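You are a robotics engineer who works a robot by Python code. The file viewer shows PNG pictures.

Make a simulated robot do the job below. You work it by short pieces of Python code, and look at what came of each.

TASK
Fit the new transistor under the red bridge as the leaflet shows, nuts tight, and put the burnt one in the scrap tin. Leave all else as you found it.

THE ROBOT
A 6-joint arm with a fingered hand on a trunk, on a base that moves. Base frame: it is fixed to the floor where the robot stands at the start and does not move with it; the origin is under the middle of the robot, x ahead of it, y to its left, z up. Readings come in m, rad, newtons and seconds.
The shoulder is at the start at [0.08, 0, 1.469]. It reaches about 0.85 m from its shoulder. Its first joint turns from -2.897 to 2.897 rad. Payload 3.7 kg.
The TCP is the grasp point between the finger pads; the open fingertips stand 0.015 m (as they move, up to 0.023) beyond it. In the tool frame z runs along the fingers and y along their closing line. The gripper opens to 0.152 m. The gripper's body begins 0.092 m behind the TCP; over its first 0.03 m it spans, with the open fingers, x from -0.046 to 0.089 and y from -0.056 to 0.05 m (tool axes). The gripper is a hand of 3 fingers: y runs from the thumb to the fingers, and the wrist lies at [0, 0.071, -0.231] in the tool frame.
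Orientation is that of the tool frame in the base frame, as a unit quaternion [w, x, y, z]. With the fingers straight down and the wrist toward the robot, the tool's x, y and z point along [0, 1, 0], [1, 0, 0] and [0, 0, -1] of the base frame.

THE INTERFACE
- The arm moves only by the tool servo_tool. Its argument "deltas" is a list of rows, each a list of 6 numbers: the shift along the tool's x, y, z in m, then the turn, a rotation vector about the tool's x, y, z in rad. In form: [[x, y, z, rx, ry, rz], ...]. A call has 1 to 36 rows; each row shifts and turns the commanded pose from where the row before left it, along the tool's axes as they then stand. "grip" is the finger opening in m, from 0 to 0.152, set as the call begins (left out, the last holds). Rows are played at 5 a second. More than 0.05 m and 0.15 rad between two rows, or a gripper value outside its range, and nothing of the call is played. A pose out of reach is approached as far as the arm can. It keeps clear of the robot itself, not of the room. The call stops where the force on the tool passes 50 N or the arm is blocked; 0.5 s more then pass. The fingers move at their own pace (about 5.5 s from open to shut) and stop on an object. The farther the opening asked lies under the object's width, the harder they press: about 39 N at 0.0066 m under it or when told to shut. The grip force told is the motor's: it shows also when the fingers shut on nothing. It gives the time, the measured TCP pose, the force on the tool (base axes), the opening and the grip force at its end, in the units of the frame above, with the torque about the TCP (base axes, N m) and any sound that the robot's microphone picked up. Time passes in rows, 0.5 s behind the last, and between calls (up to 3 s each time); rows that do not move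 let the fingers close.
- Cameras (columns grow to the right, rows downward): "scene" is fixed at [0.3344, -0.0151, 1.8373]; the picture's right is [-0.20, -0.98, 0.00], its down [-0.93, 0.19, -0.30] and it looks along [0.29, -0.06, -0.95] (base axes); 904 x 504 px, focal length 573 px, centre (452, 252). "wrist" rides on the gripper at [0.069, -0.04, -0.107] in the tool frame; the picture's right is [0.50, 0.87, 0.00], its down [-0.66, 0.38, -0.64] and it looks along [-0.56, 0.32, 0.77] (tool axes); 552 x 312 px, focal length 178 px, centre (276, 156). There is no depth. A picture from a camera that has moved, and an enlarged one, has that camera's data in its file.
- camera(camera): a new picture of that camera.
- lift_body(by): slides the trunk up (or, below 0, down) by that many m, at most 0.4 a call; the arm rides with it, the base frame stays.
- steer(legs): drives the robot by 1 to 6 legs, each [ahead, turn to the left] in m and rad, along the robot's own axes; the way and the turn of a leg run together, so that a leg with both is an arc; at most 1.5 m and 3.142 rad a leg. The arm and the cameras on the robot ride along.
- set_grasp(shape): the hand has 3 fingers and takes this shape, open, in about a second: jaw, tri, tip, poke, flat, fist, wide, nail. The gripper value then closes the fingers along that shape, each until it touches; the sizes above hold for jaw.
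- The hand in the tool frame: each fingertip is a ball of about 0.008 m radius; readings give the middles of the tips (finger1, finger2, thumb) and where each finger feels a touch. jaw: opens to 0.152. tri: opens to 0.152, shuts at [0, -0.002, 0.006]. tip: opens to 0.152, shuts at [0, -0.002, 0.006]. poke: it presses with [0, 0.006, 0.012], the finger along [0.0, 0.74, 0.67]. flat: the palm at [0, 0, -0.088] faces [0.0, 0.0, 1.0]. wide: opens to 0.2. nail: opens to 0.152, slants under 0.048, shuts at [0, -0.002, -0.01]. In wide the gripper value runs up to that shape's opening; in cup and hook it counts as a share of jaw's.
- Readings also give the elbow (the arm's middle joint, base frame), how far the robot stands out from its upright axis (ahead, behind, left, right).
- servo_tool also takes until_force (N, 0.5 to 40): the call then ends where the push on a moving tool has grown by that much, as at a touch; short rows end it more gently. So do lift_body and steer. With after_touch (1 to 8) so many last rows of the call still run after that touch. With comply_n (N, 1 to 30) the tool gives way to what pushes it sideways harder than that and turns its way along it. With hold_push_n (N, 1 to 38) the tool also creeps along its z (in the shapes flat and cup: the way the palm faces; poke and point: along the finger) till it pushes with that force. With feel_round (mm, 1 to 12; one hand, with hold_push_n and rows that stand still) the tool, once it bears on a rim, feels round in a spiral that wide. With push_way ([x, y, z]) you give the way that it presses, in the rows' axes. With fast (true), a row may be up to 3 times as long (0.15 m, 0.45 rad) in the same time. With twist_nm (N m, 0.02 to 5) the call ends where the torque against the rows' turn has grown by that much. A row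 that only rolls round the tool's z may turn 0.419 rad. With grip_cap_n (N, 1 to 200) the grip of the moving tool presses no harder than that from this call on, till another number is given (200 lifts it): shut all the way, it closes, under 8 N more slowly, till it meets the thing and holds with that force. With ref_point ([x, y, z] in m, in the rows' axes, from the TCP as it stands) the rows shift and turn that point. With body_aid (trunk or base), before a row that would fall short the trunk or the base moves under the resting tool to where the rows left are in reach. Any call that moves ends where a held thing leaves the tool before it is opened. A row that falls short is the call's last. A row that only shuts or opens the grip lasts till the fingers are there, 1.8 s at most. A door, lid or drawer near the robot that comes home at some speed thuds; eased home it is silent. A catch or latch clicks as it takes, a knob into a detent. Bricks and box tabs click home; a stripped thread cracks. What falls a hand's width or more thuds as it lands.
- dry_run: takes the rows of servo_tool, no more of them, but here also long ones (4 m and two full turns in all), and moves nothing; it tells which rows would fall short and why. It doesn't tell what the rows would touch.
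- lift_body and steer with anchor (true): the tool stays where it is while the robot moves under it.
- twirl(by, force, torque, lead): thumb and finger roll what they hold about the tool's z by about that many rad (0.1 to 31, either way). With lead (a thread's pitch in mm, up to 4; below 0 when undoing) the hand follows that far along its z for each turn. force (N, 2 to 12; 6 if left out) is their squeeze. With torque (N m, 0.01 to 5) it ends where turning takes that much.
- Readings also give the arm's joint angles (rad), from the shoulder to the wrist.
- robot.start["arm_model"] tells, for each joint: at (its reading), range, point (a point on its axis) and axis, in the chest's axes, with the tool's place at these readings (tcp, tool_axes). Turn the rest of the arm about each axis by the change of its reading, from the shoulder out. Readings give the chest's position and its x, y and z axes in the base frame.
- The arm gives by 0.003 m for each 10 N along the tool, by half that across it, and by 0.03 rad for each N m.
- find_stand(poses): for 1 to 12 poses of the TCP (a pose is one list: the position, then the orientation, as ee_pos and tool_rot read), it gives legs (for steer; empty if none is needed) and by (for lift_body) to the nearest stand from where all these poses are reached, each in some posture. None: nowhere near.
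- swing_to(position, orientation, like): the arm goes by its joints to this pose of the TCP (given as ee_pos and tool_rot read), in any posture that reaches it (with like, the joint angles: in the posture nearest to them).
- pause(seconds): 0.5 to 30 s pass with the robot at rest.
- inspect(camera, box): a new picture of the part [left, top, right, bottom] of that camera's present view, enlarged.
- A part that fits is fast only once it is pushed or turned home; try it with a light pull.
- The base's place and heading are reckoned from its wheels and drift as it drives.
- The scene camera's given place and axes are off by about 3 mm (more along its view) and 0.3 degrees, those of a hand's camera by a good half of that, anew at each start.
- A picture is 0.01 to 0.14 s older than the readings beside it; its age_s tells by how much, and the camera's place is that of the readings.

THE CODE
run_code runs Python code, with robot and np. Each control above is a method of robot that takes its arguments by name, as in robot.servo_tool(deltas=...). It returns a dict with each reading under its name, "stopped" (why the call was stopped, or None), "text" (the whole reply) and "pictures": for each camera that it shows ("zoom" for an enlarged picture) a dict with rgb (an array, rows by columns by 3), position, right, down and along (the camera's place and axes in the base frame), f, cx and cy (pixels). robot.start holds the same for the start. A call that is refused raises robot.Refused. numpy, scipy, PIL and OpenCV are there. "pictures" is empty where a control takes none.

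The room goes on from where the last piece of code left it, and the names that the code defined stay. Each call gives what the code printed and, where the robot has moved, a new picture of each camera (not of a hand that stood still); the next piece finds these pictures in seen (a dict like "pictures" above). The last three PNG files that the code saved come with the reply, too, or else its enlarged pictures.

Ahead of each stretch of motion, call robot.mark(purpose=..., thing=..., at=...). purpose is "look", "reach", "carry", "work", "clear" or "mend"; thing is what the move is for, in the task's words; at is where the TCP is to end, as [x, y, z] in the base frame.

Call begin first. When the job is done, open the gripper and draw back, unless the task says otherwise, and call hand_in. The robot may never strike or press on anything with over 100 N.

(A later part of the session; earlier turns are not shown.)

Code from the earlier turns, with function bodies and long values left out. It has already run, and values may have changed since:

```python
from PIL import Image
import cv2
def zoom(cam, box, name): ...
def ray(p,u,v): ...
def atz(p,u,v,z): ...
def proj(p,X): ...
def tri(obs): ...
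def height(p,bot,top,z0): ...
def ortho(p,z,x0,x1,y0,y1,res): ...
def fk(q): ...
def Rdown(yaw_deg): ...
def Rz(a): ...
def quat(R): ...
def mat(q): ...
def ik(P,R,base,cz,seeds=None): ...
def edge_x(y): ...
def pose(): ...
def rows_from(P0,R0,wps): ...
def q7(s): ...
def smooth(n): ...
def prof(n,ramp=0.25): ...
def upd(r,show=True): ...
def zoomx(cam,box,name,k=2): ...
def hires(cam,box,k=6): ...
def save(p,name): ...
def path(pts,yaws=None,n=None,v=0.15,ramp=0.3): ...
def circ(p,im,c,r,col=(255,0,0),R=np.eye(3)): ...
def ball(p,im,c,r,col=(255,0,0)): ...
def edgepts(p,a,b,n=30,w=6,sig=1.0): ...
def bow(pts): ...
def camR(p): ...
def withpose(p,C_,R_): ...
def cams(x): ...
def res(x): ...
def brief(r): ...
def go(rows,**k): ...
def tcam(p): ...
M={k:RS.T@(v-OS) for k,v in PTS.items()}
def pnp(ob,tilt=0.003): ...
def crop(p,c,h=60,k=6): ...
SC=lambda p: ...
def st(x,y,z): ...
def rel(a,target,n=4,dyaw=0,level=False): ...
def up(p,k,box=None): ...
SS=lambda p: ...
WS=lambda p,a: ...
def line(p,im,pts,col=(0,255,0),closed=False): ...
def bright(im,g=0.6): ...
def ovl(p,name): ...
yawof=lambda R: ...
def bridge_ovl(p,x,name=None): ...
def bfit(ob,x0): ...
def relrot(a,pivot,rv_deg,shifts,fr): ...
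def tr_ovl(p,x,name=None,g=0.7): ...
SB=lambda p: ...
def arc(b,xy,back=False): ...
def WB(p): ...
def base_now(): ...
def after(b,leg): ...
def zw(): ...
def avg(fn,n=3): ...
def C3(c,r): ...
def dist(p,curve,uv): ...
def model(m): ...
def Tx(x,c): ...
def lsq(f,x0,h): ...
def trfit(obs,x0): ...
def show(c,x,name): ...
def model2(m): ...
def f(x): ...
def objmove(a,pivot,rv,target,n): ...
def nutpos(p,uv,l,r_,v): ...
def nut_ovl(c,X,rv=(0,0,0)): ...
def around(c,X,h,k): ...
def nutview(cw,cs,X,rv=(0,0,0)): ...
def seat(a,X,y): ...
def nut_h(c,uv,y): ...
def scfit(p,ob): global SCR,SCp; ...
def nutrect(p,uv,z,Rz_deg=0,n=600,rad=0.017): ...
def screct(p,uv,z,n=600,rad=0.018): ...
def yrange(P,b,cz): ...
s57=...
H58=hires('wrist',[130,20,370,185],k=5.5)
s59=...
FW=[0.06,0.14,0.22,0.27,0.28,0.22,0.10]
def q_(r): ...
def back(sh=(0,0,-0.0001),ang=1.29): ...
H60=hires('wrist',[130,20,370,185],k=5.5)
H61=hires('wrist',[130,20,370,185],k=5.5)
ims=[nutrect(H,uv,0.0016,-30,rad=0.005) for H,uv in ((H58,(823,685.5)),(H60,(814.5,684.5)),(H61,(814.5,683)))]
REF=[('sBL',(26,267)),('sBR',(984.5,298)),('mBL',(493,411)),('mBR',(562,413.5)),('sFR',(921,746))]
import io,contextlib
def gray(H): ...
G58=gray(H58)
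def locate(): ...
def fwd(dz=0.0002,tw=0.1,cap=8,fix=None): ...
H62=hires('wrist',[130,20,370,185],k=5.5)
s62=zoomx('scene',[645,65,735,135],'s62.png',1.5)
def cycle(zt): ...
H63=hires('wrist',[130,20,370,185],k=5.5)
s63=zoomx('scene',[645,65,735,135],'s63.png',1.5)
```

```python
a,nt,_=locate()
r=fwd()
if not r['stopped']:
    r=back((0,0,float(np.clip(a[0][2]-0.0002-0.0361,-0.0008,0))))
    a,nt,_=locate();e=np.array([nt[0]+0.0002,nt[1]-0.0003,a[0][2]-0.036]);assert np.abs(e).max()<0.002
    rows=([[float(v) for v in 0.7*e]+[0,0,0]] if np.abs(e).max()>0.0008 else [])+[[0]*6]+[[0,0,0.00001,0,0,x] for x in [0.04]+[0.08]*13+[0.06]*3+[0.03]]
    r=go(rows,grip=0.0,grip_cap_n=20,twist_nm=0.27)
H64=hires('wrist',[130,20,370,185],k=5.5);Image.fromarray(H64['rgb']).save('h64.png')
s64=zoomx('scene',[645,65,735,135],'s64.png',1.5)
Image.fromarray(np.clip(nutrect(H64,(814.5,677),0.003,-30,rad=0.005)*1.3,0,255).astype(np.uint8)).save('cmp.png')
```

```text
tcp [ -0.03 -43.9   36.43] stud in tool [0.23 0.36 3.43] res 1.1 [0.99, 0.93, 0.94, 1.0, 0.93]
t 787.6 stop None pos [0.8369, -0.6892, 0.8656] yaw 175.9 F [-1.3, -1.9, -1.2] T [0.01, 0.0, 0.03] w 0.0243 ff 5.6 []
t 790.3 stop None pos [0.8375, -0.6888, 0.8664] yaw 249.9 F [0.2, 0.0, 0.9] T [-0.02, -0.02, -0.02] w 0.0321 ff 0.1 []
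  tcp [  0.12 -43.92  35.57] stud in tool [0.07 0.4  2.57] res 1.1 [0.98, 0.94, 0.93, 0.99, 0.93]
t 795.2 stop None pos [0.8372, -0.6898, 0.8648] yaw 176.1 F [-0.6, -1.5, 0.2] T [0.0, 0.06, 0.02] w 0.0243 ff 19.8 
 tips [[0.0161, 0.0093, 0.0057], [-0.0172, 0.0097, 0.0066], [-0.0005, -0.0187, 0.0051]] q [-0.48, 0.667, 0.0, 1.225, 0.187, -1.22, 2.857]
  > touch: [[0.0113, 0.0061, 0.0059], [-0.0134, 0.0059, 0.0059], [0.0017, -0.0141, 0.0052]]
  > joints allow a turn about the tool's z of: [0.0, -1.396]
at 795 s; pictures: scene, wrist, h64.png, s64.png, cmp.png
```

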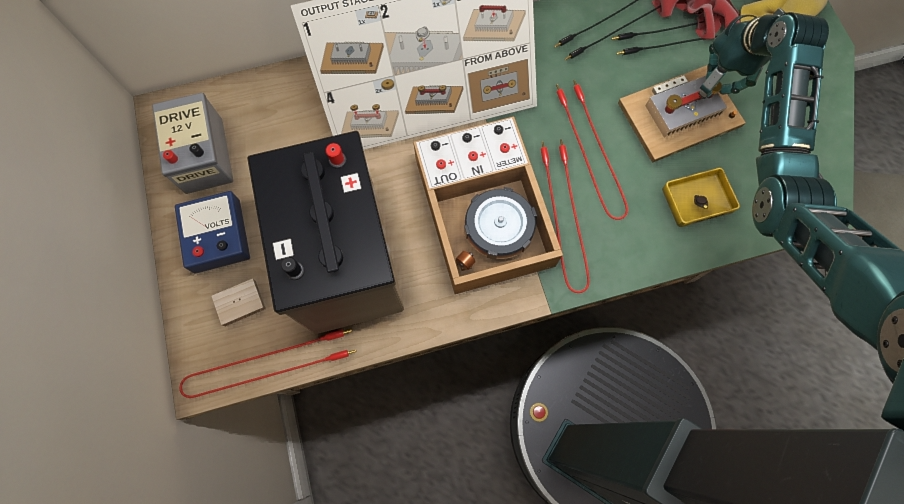

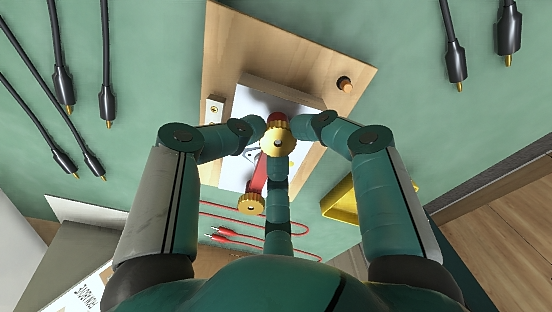

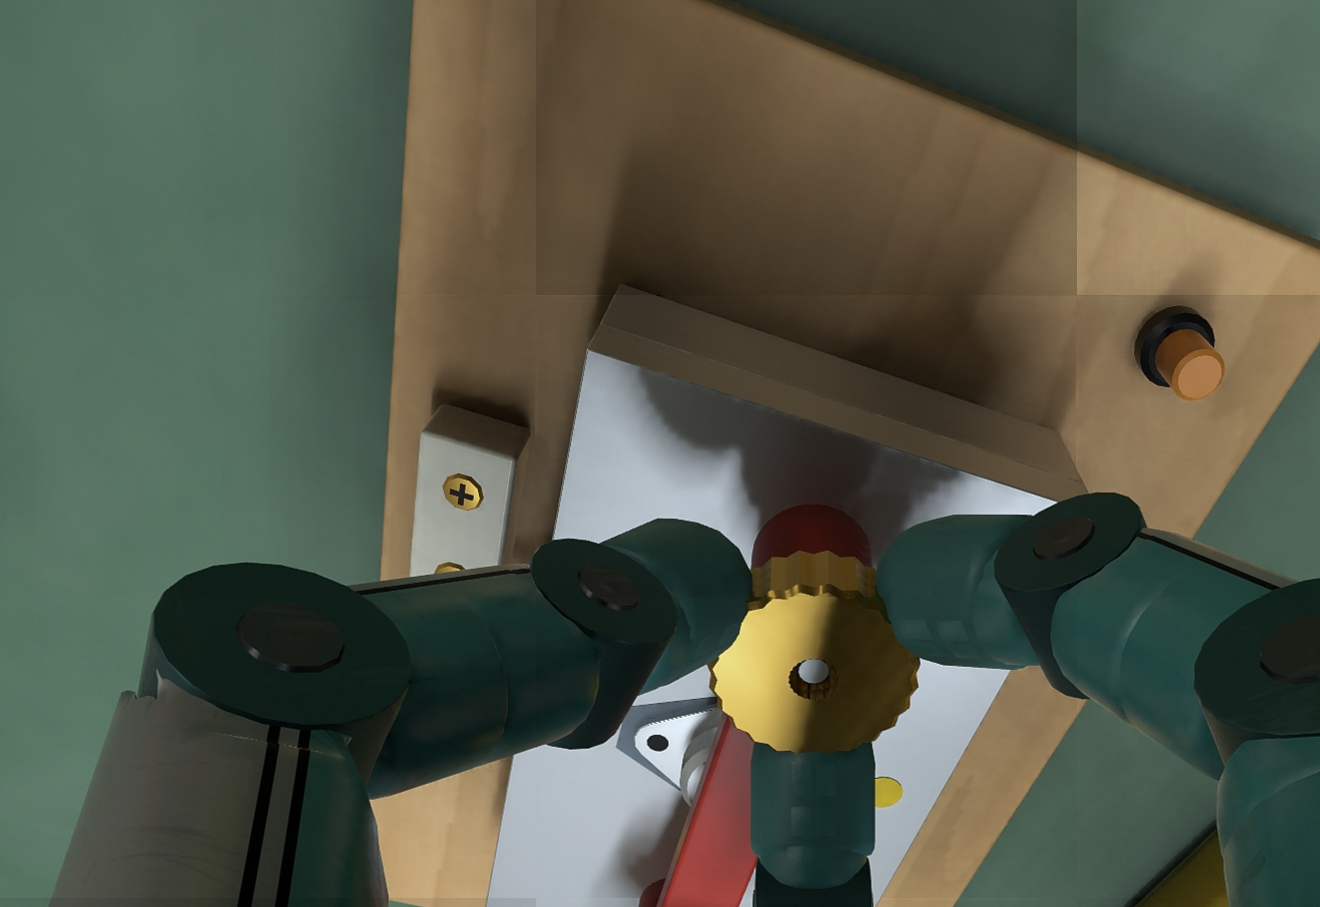

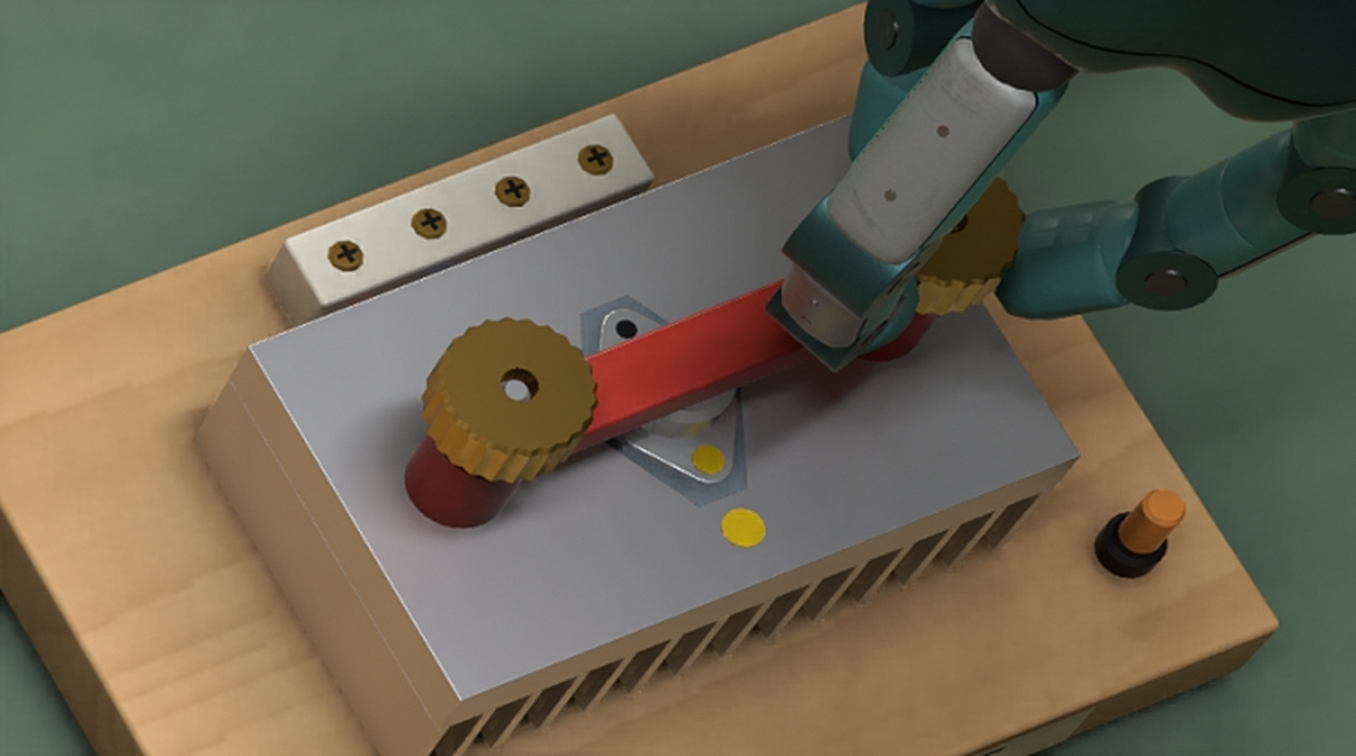

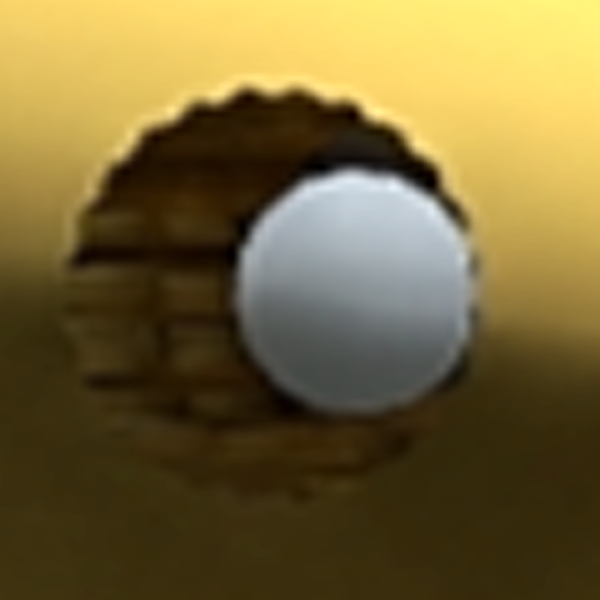

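```python
r=back((0,0,-0.0007))
a,nt,_=locate();e=np.array([nt[0]+0.0002,nt[1]-0.0003,a[0][2]-0.036]);assert np.abs(e).max()<0.002
H65=hires('wrist',[130,20,370,185],k=5.5);y65=yawof(pose()[1])
rows=([[float(v) for v in 0.7*e]+[0,0,0]] if np.abs(e).max()>0.0009 else [])+[[0]*6]+[[0,0,0.000005,0,0,0.04]]*31
r=go(rows,grip=0.0,grip_cap_n=20,twist_nm=0.3)
H66=hires('wrist',[130,20,370,185],k=5.5);Image.fromarray(H66['rgb']).save('h66.png');y66=yawof(pose()[1])
s66=zoomx('scene',[645,65,735,135],'s66.png',1.5)
C5=nutrect(H65,(814.5,677),0.003,0);C6=nutrect(H66,(814.5,677),0.003,y66-y65)
Image.fromarray(np.clip(np.hstack([C5,C6,nutrect(H66,(814.5,677),0.003,-30,rad=0.005)])*1.3,0,255).astype(np.uint8)).save('cmp.png')
```

```text
t 797.8 stop None pos [0.8376, -0.6906, 0.8674] yaw 249.9 F [0.4, 0.2, -0.6] T [0.02, -0.01, -0.01] w 0.0311 ff 0.1 []
  tcp [  0.02 -43.92  36.54] stud in tool [0.14 0.34 3.54] res 1.2 [0.98, 0.9, 0.95, 0.99, 0.93]
t 807.0 stop None pos [0.8368, -0.6897, 0.866] yaw 179.2 F [1.3, -1.0, 0.0] T [-0.04, -0.02, 0.26] w 0.0221 ff 20.3 
 tips [[0.0156, 0.0087, 0.0057], [-0.018, 0.0096, 0.0063], [-0.0003, -0.0181, 0.0059]] q [-0.469, 0.67, 0.0, 1.223, 0.234, -1.234, 2.796]
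  > touch: [[0.0122, 0.0071, 0.0057], [-0.012, 0.0064, 0.0065], [-0.0003, -0.0124, 0.0059]]
  > joints allow a turn about the tool's z of: [0.175, -1.222]
at 807 s; pictures: scene, wrist, h66.png, s66.png, cmp.png
```

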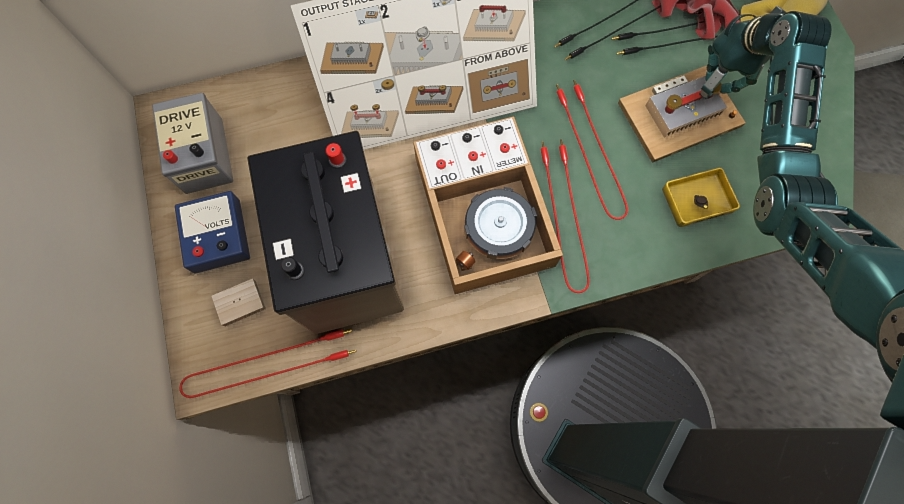

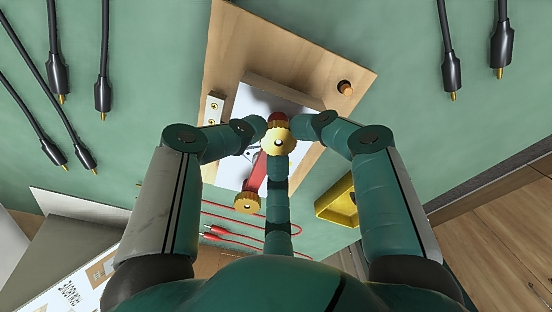

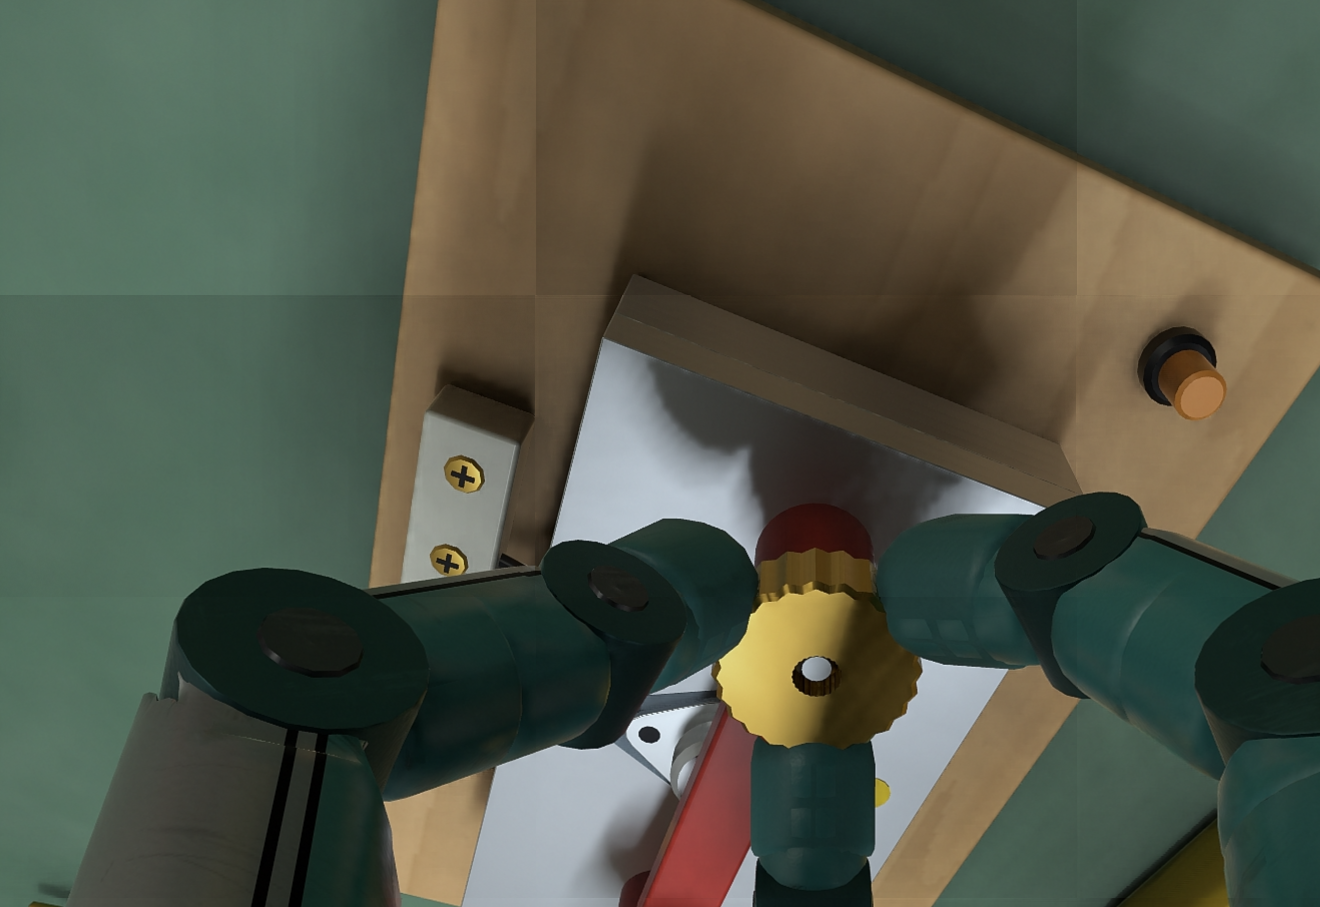

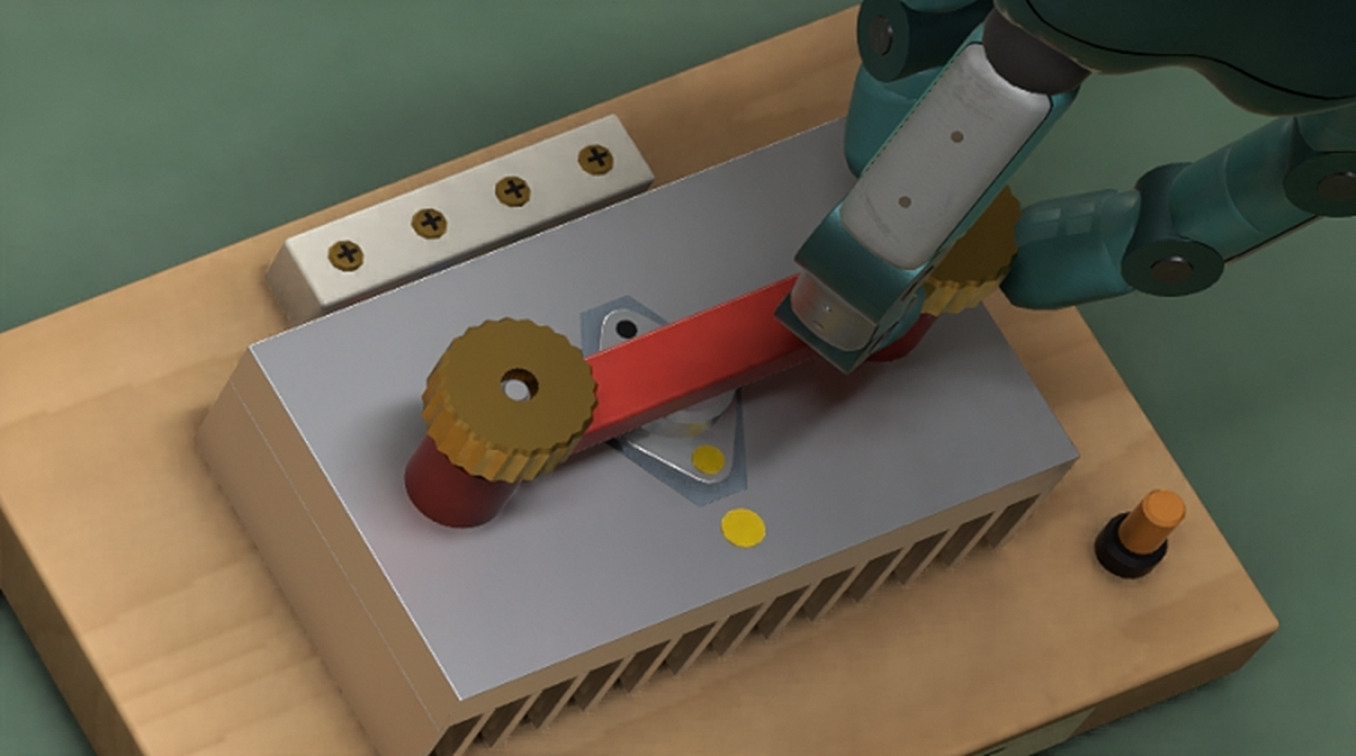

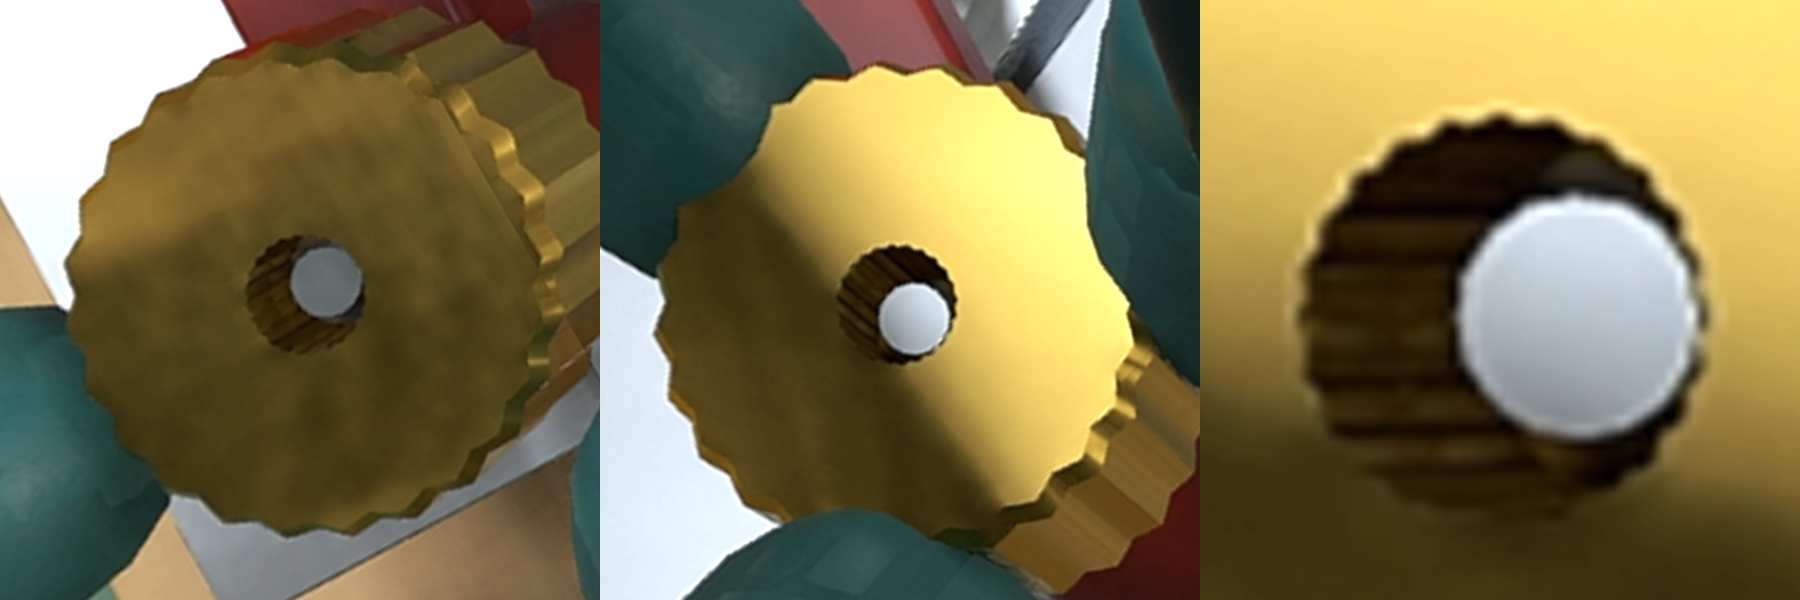

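```python
import linecache,re
fn=pnp.__code__.co_filename;print(fn)
pat=re.sub(r'\d+',r'\\d+',re.escape(fn))
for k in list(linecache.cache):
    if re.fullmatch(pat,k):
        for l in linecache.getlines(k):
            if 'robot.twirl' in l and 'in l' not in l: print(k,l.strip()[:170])
```

```text
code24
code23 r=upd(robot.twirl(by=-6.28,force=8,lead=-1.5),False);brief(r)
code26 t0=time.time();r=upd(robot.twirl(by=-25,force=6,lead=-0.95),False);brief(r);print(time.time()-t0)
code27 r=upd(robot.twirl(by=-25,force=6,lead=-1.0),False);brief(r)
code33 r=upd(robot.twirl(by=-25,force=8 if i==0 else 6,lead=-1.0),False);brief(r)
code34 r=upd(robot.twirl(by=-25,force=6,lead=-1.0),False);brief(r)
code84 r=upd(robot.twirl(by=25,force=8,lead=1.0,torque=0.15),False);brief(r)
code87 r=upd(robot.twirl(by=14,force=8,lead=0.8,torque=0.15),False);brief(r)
at 807 s; pictures: none, as the robot has not moved
```

```python
def g_(p): 
    g=p['rgb'].astype(float);return g/g[400:500,50:250].mean()*120
def dif(a,b): return np.clip(128+(g_(a)-g_(b))*3,0,255).astype(np.uint8)[90:380,240:720]
Image.fromarray(np.vstack([np.hstack([dif(s62,s63),dif(s63,s64)]),np.hstack([dif(s64,s66),dif(s57,s66)])])).resize((1728,1044)).save('dif.png')
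```

```text
at 807 s; pictures: dif.png
```

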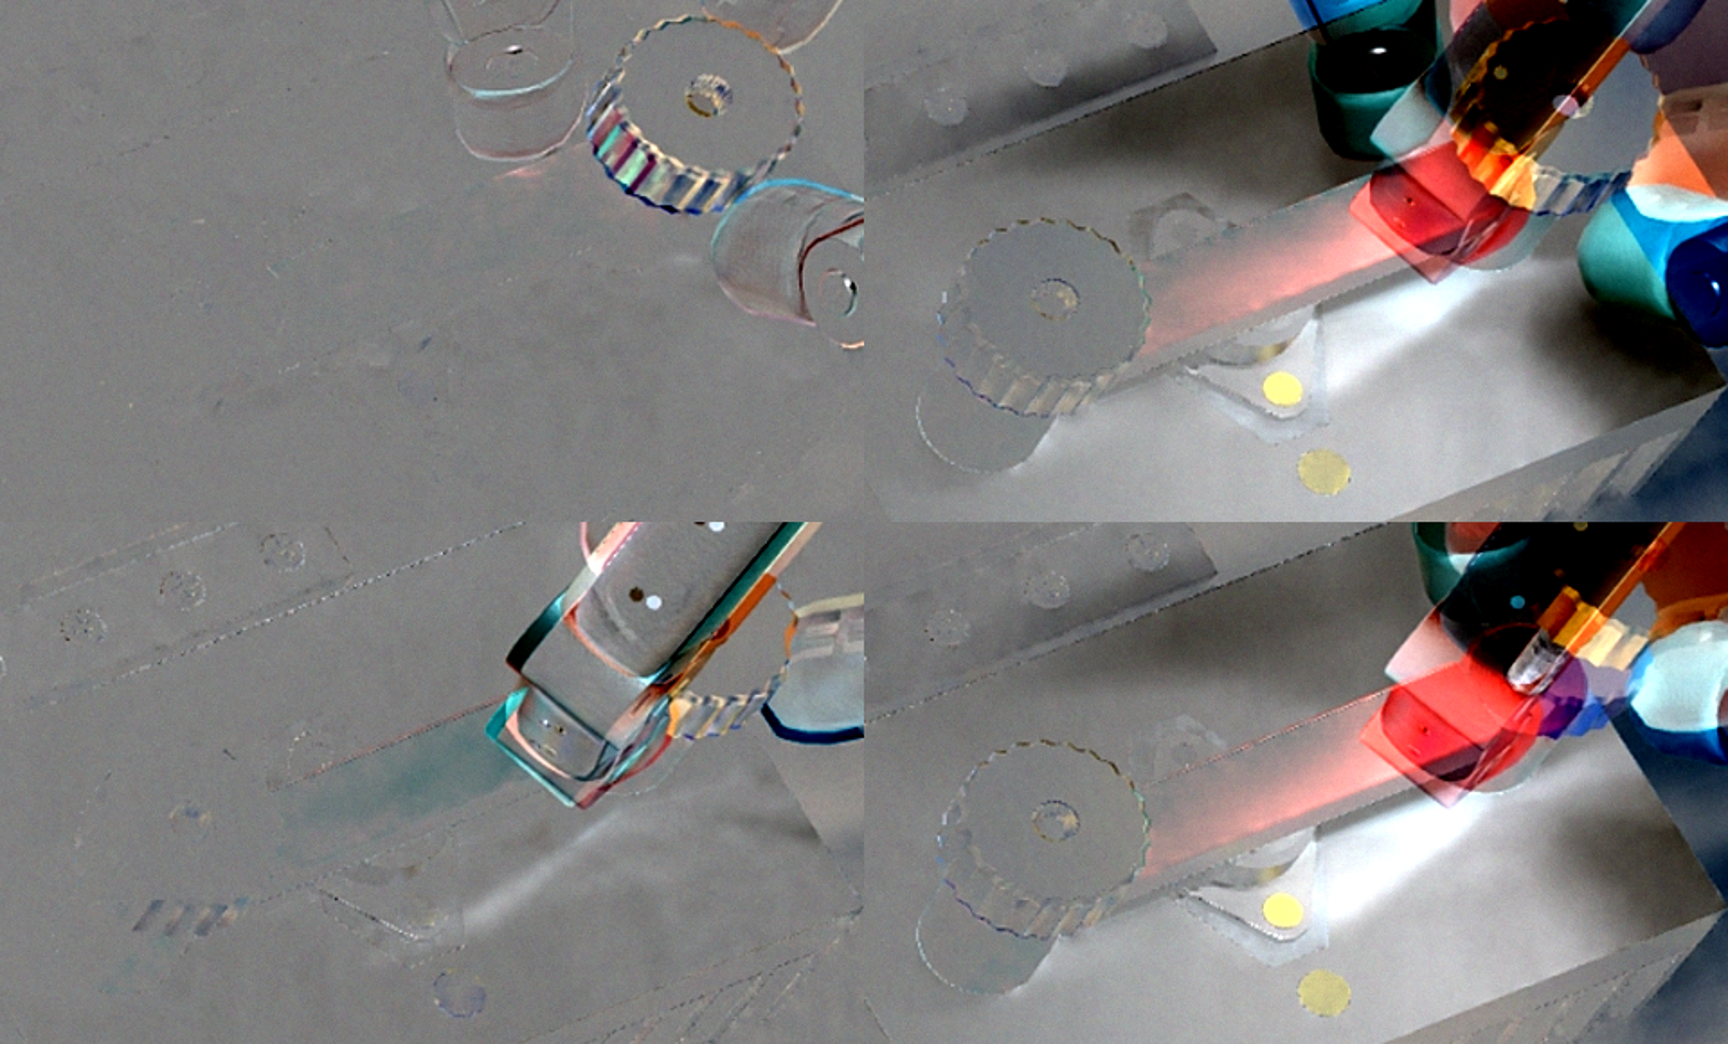

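```python
def ecc(a,b,c,rin,rout,mode=cv2.MOTION_EUCLIDEAN,sector=None):
    cx,cy=c[0]/1.5,c[1]/1.5;R_=int(rout/1.5)+8;x0,y0=int(cx)-R_,int(cy)-R_
    def pr(p):
        g=np.log(p['rgb'][...,2].astype(np.float32)+10);g=cv2.GaussianBlur(g,(0,0),1.0)-cv2.GaussianBlur(g,(0,0),4);return g[y0:y0+2*R_,x0:x0+2*R_].copy()
    A,B=pr(a),pr(b);Y,X=np.mgrid[:2*R_,:2*R_];rr=np.hypot(X+x0-cx,Y+y0-cy)*1.5;m=(rr>=rin)&(rr<=rout)
    if sector: an=np.degrees(np.arctan2(Y+y0-cy,X+x0-cx))%360;m&=((an-sector[0])%360<(sector[1]-sector[0])%360)
    gy,gx=np.gradient((A+B)/2);J=np.c_[gx[m],gy[m],(gy*(X+x0-cx)-gx*(Y+y0-cy))[m],A[m]]
    if mode!=cv2.MOTION_EUCLIDEAN: J[:,2]=0
    s=np.linalg.lstsq(J,(A-B)[m],rcond=None)[0];return np.round([s[0]*1.5,s[1]*1.5,np.degrees(s[2])],2)
for nm,(a_,b_) in {'57-63':(s57,s63),'63-64':(s63,s64),'64-66':(s64,s66),'57-59':(s57,s59)}.items():
    print(nm,'nutL',ecc(a_,b_,(517,387),55,92,sector=(190,330)),'hole',ecc(a_,b_,(519,385),12,26,0,(200,20)),'stud',ecc(a_,b_,(516,390),0,15,0),'boss',ecc(a_,b_,(457,482),35,62,0,(50,200)),'corner',ecc(a_,b_,(250,347),0,50,0),'dot',ecc(a_,b_,(743,527),0,35,0))
c=SS(s63);print((proj(c,[0,0.0443,0.032])-proj(c,[0,0.0443,0.033]))*1.5)
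```

```text
57-63 nutL [-0.08 -0.   -0.03] hole [ 0.04 -0.07  0.  ] stud [0.01 0.02 0.  ] boss [-0.03 -0.03  0.  ] corner [ 0.01 -0.04  0.  ] dot [-0.04 -0.06  0.  ]
63-64 nutL [-0.52  0.4  -0.42] hole [-0.42  0.4   0.  ] stud [-0.11  0.12  0.  ] boss [-0.47  0.08  0.  ] corner [-0.09 -0.03  0.  ] dot [-0.04  0.02  0.  ]
64-66 nutL [-0.02  0.04  0.03] hole [-0.09 -0.04  0.  ] stud [-0.06 -0.11  0.  ] boss [-0.06 -0.04  0.  ] corner [ 0.02 -0.07  0.  ] dot [-0.07  0.15  0.  ]
57-59 nutL [-0.05  0.06  0.03] hole [ 0.03 -0.    0.  ] stud [0.03 0.02 0.  ] boss [ 0.03 -0.    0.  ] corner [-0.01  0.    0.  ] dot [-0.04 -0.    0.  ]
[-2.0715  3.0596]
at 807 s; pictures: none, as the robot has not moved
```

```python
r=back((0,0,-0.0001),ang=0.9)
H67=hires('wrist',[130,20,370,185],k=5.5);y67=yawof(pose()[1]);Image.fromarray(H67['rgb']).save('h67.png')
s67=zoomx('scene',[645,65,735,135],'s67.png',1.5)
```

```text
t 810.5 stop None pos [0.8368, -0.6893, 0.866] yaw 230.2 F [0.5, 0.1, -0.2] T [0.01, 0.0, -0.02] w 0.0344 ff 0.0 []
at 811 s; pictures: scene, wrist, h67.png, s67.png
```

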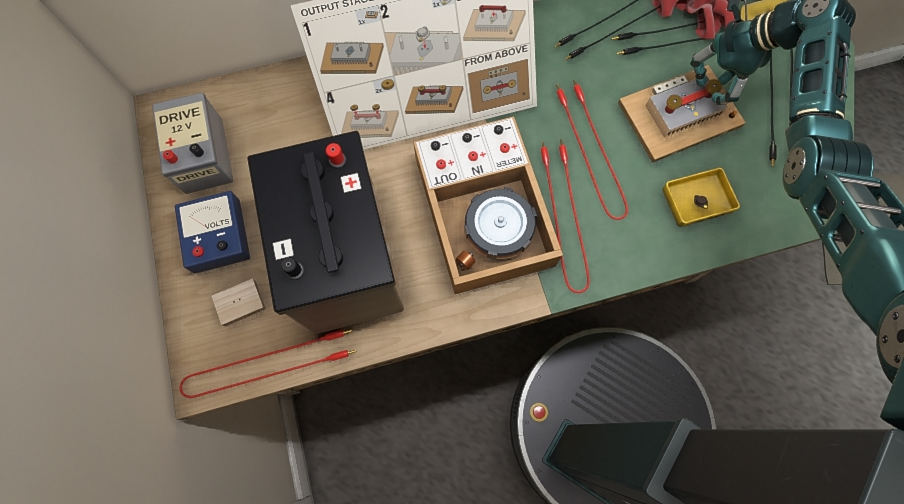

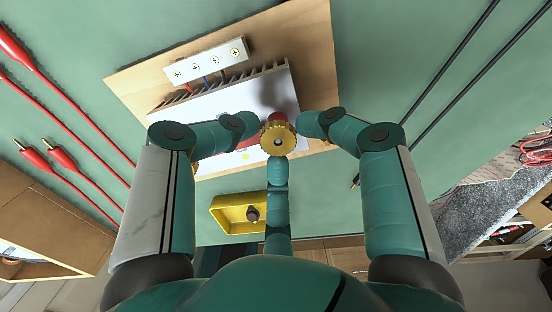

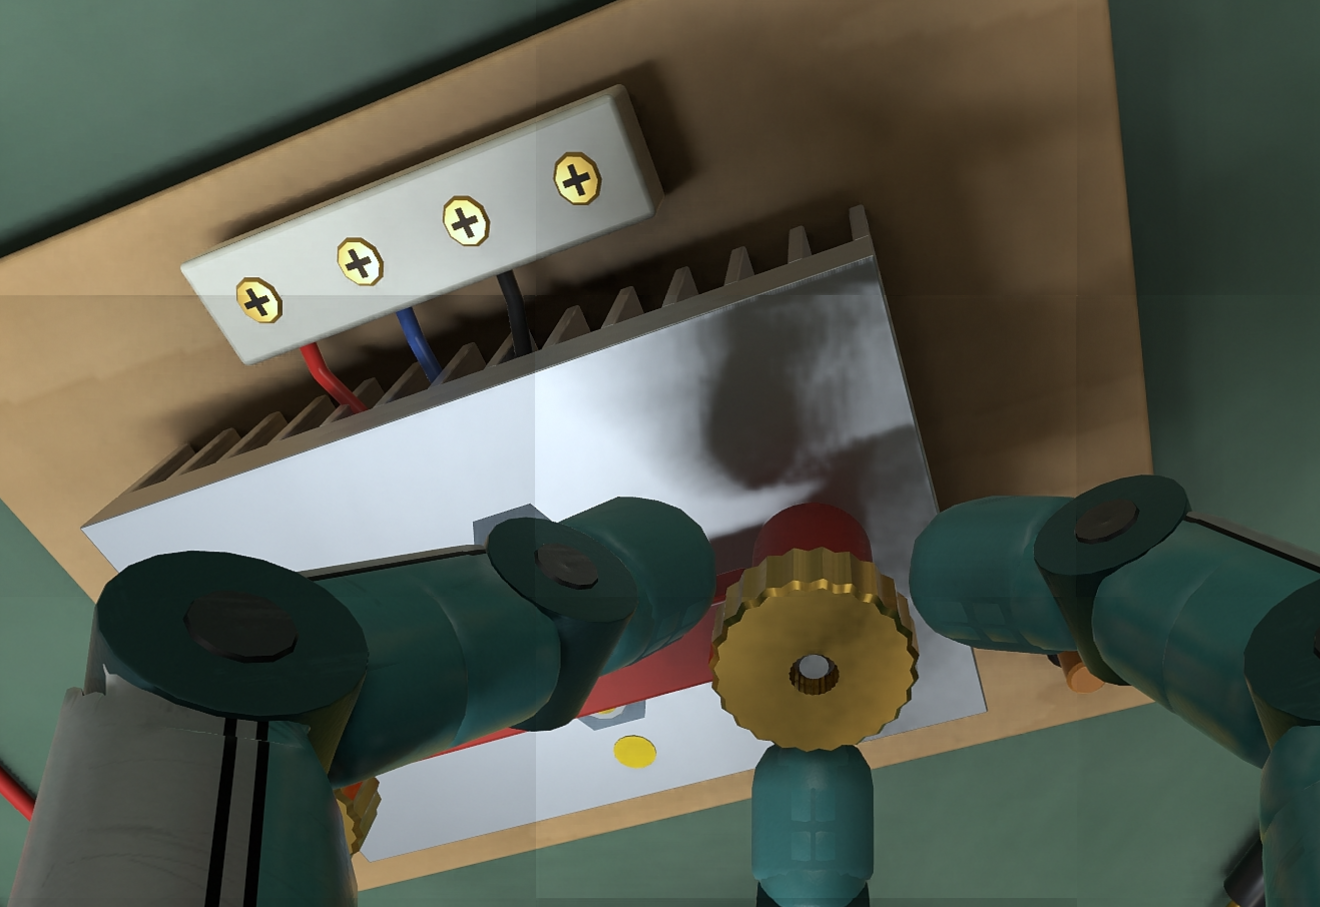

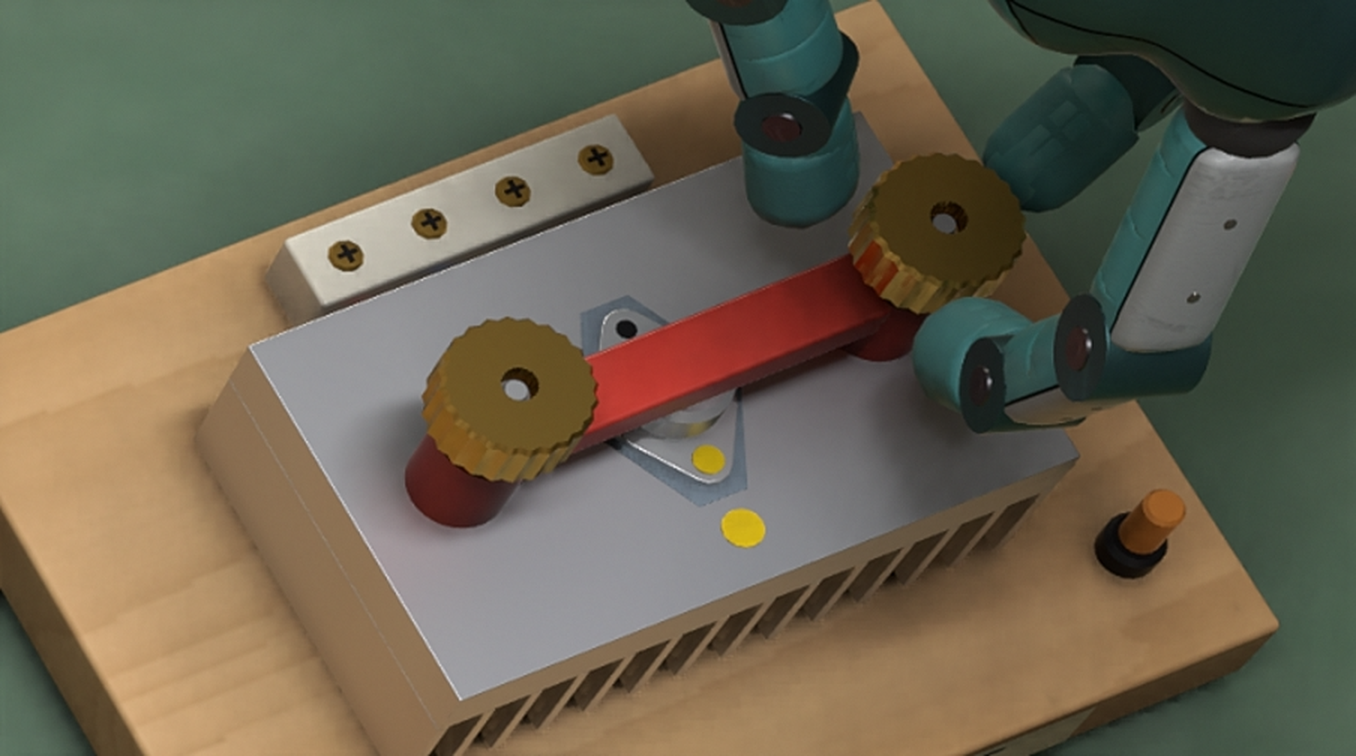

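```python
r=go([[0]*6]+[[0,0,0,0,0,0.025]]*26,grip=0.0,grip_cap_n=25,twist_nm=0.36)
H68=hires('wrist',[130,20,370,185],k=5.5);y68=yawof(pose()[1])
s68=zoomx('scene',[645,65,735,135],'s68.png',1.5)
C6=nutrect(H66,(816,676),0.003,y66-y65);C7=nutrect(H67,(814,674),0.003,y67-y65);C8=nutrect(H68,(815,675),0.003,y68-y65)
Image.fromarray(np.clip(np.hstack([nutrect(H67,(814,674),0.003,-30,rad=0.005),nutrect(H68,(815,675),0.003,-30,rad=0.005),C8])*1.3,0,255).astype(np.uint8)).save('cmp.png')
pol=[cv2.warpPolar(i,(300,1440),(299.5,299.5),300,cv2.WARP_POLAR_LINEAR|cv2.INTER_LINEAR).transpose(1,0,2)[200:290] for i in (C6,C7,C8)]
Image.fromarray(np.clip(np.vstack(pol)*1.4,0,255).astype(np.uint8)).resize((1440,540)).save('pol.png')
```

```text
t 818.6 stop stopped in row 27: the torque grew by the amount asked; the commanded pose is now the measured one pos [0.8369, -0.69, 0.866] yaw 195.9 F [-0.2, 0.1, 1.0] T [0.0, 0.03, 0.31] w 0.0228 ff 24.6 
 tips [[0.0161, 0.0084, 0.0055], [-0.0167, 0.0109, 0.0048], [-0.0003, -0.0182, 0.0045]] q [-0.435, 0.707, 0.0, 1.147, 0.428, -1.299, 2.47]
  > touch: [[0.0106, 0.0075, 0.0061], [-0.0125, 0.0076, 0.0042], [-0.0001, -0.0125, 0.0049]]
  > joints allow a turn about the tool's z of: [0.349, -1.047]
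  > stopped in row 27: the torque grew by the amount asked; the commanded pose is now the measured one
at 819 s; pictures: scene, wrist, s68.png, cmp.png, pol.png
```

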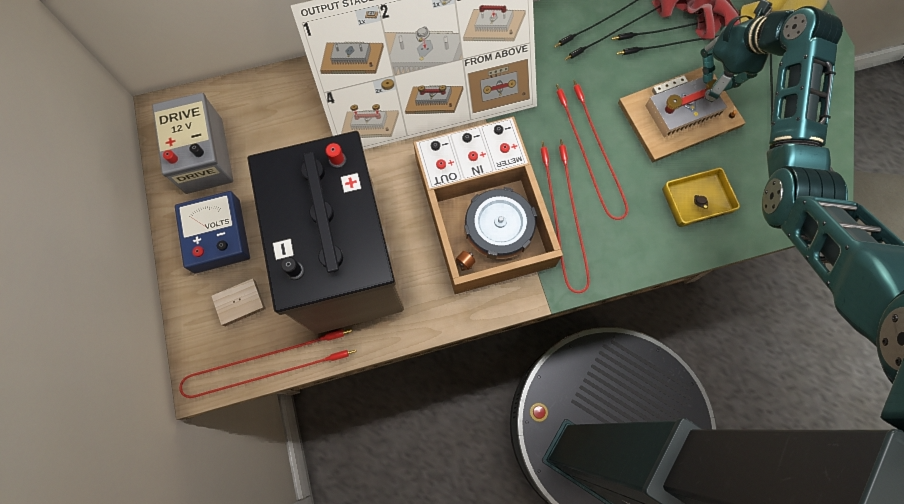

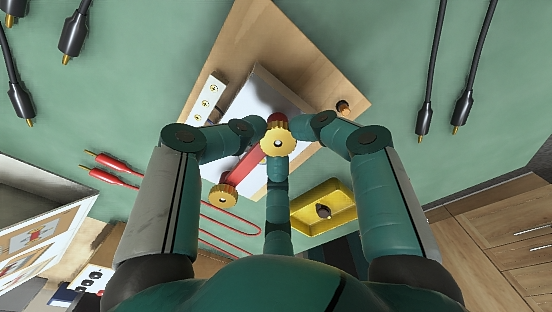

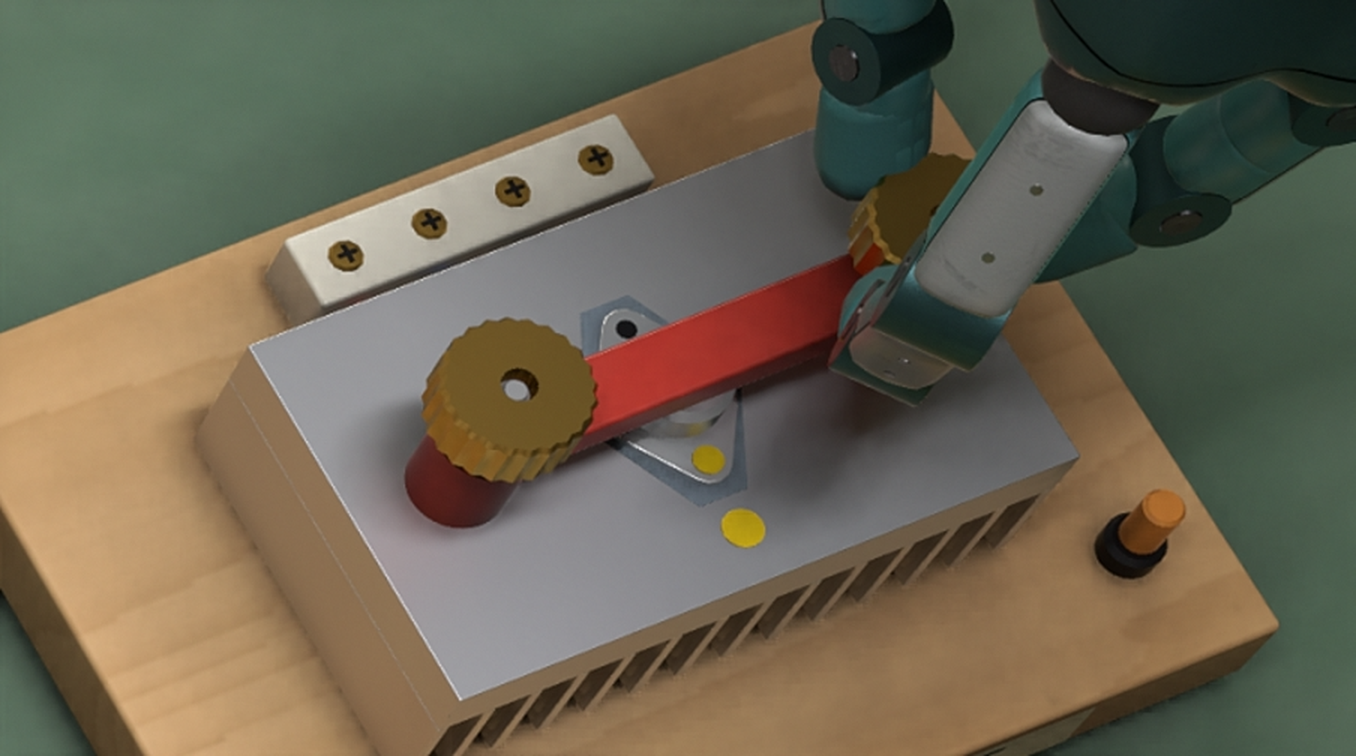

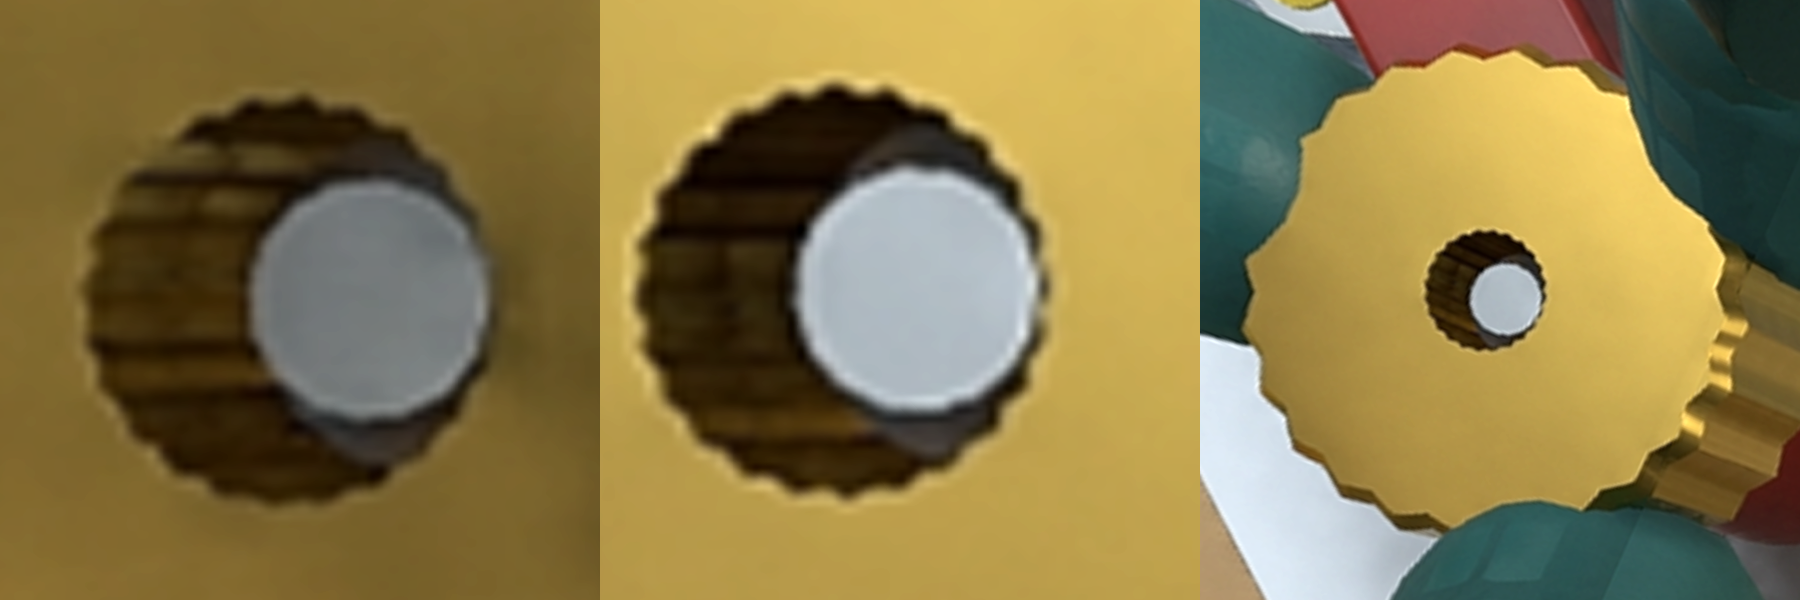

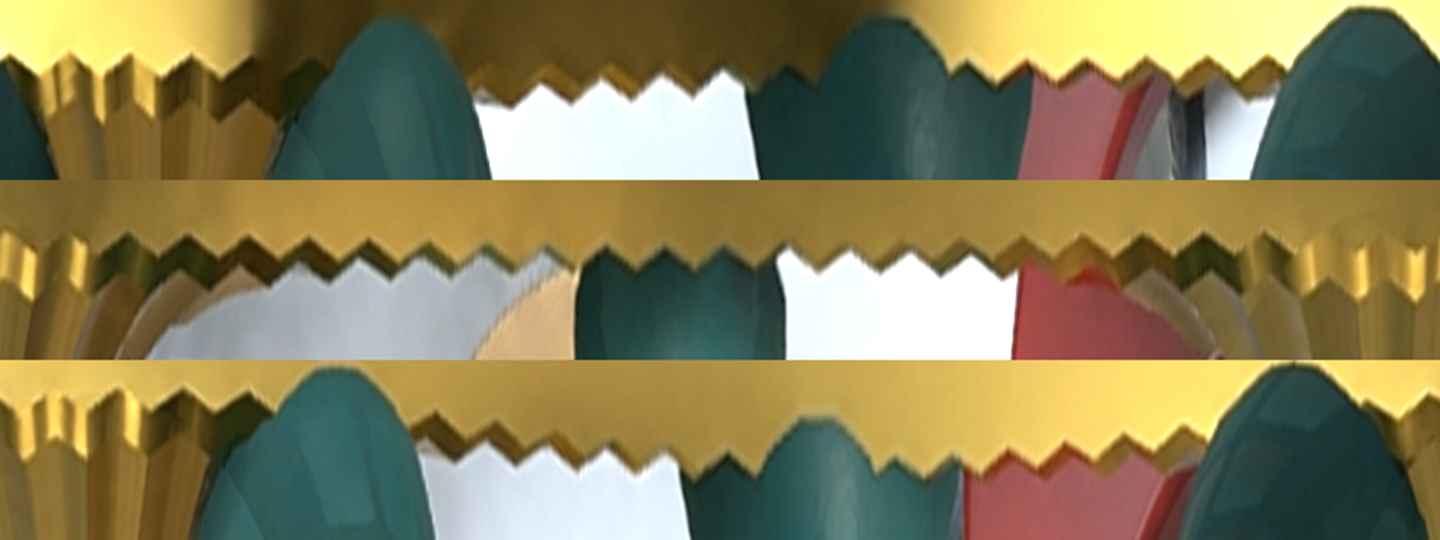

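```python
print(ecc(s67,s68,(946,217),58,85,sector=(215,275)),ecc(s67,s68,(946,217),58,85,0,sector=(215,275)))
cr=lambda p:np.array(Image.fromarray(p['rgb']).crop((555,90,695,220)).resize((700,650),Image.LANCZOS)).astype(float)
A,B=cr(s67),cr(s68)
Image.fromarray(np.clip(np.hstack([A*1.5,B*1.5,128+(A-B)*3]),0,255).astype(np.uint8)).save('cmp.png')
C8=nutrect(H68,(814,678),0.003,y68-y65)
pol=[cv2.warpPolar(i,(300,1440),(299.5,299.5),300,cv2.WARP_POLAR_LINEAR|cv2.INTER_LINEAR).transpose(1,0,2)[200:290] for i in (C5,C6,C7,C8)]
Image.fromarray(np.clip(np.vstack(pol)*1.4,0,255).astype(np.uint8)).resize((1440,720)).save('pol.png')
```

```text
[ 1.76 -0.03 -2.38] [-0.61  0.68  0.  ]
at 819 s; pictures: pol.png
```

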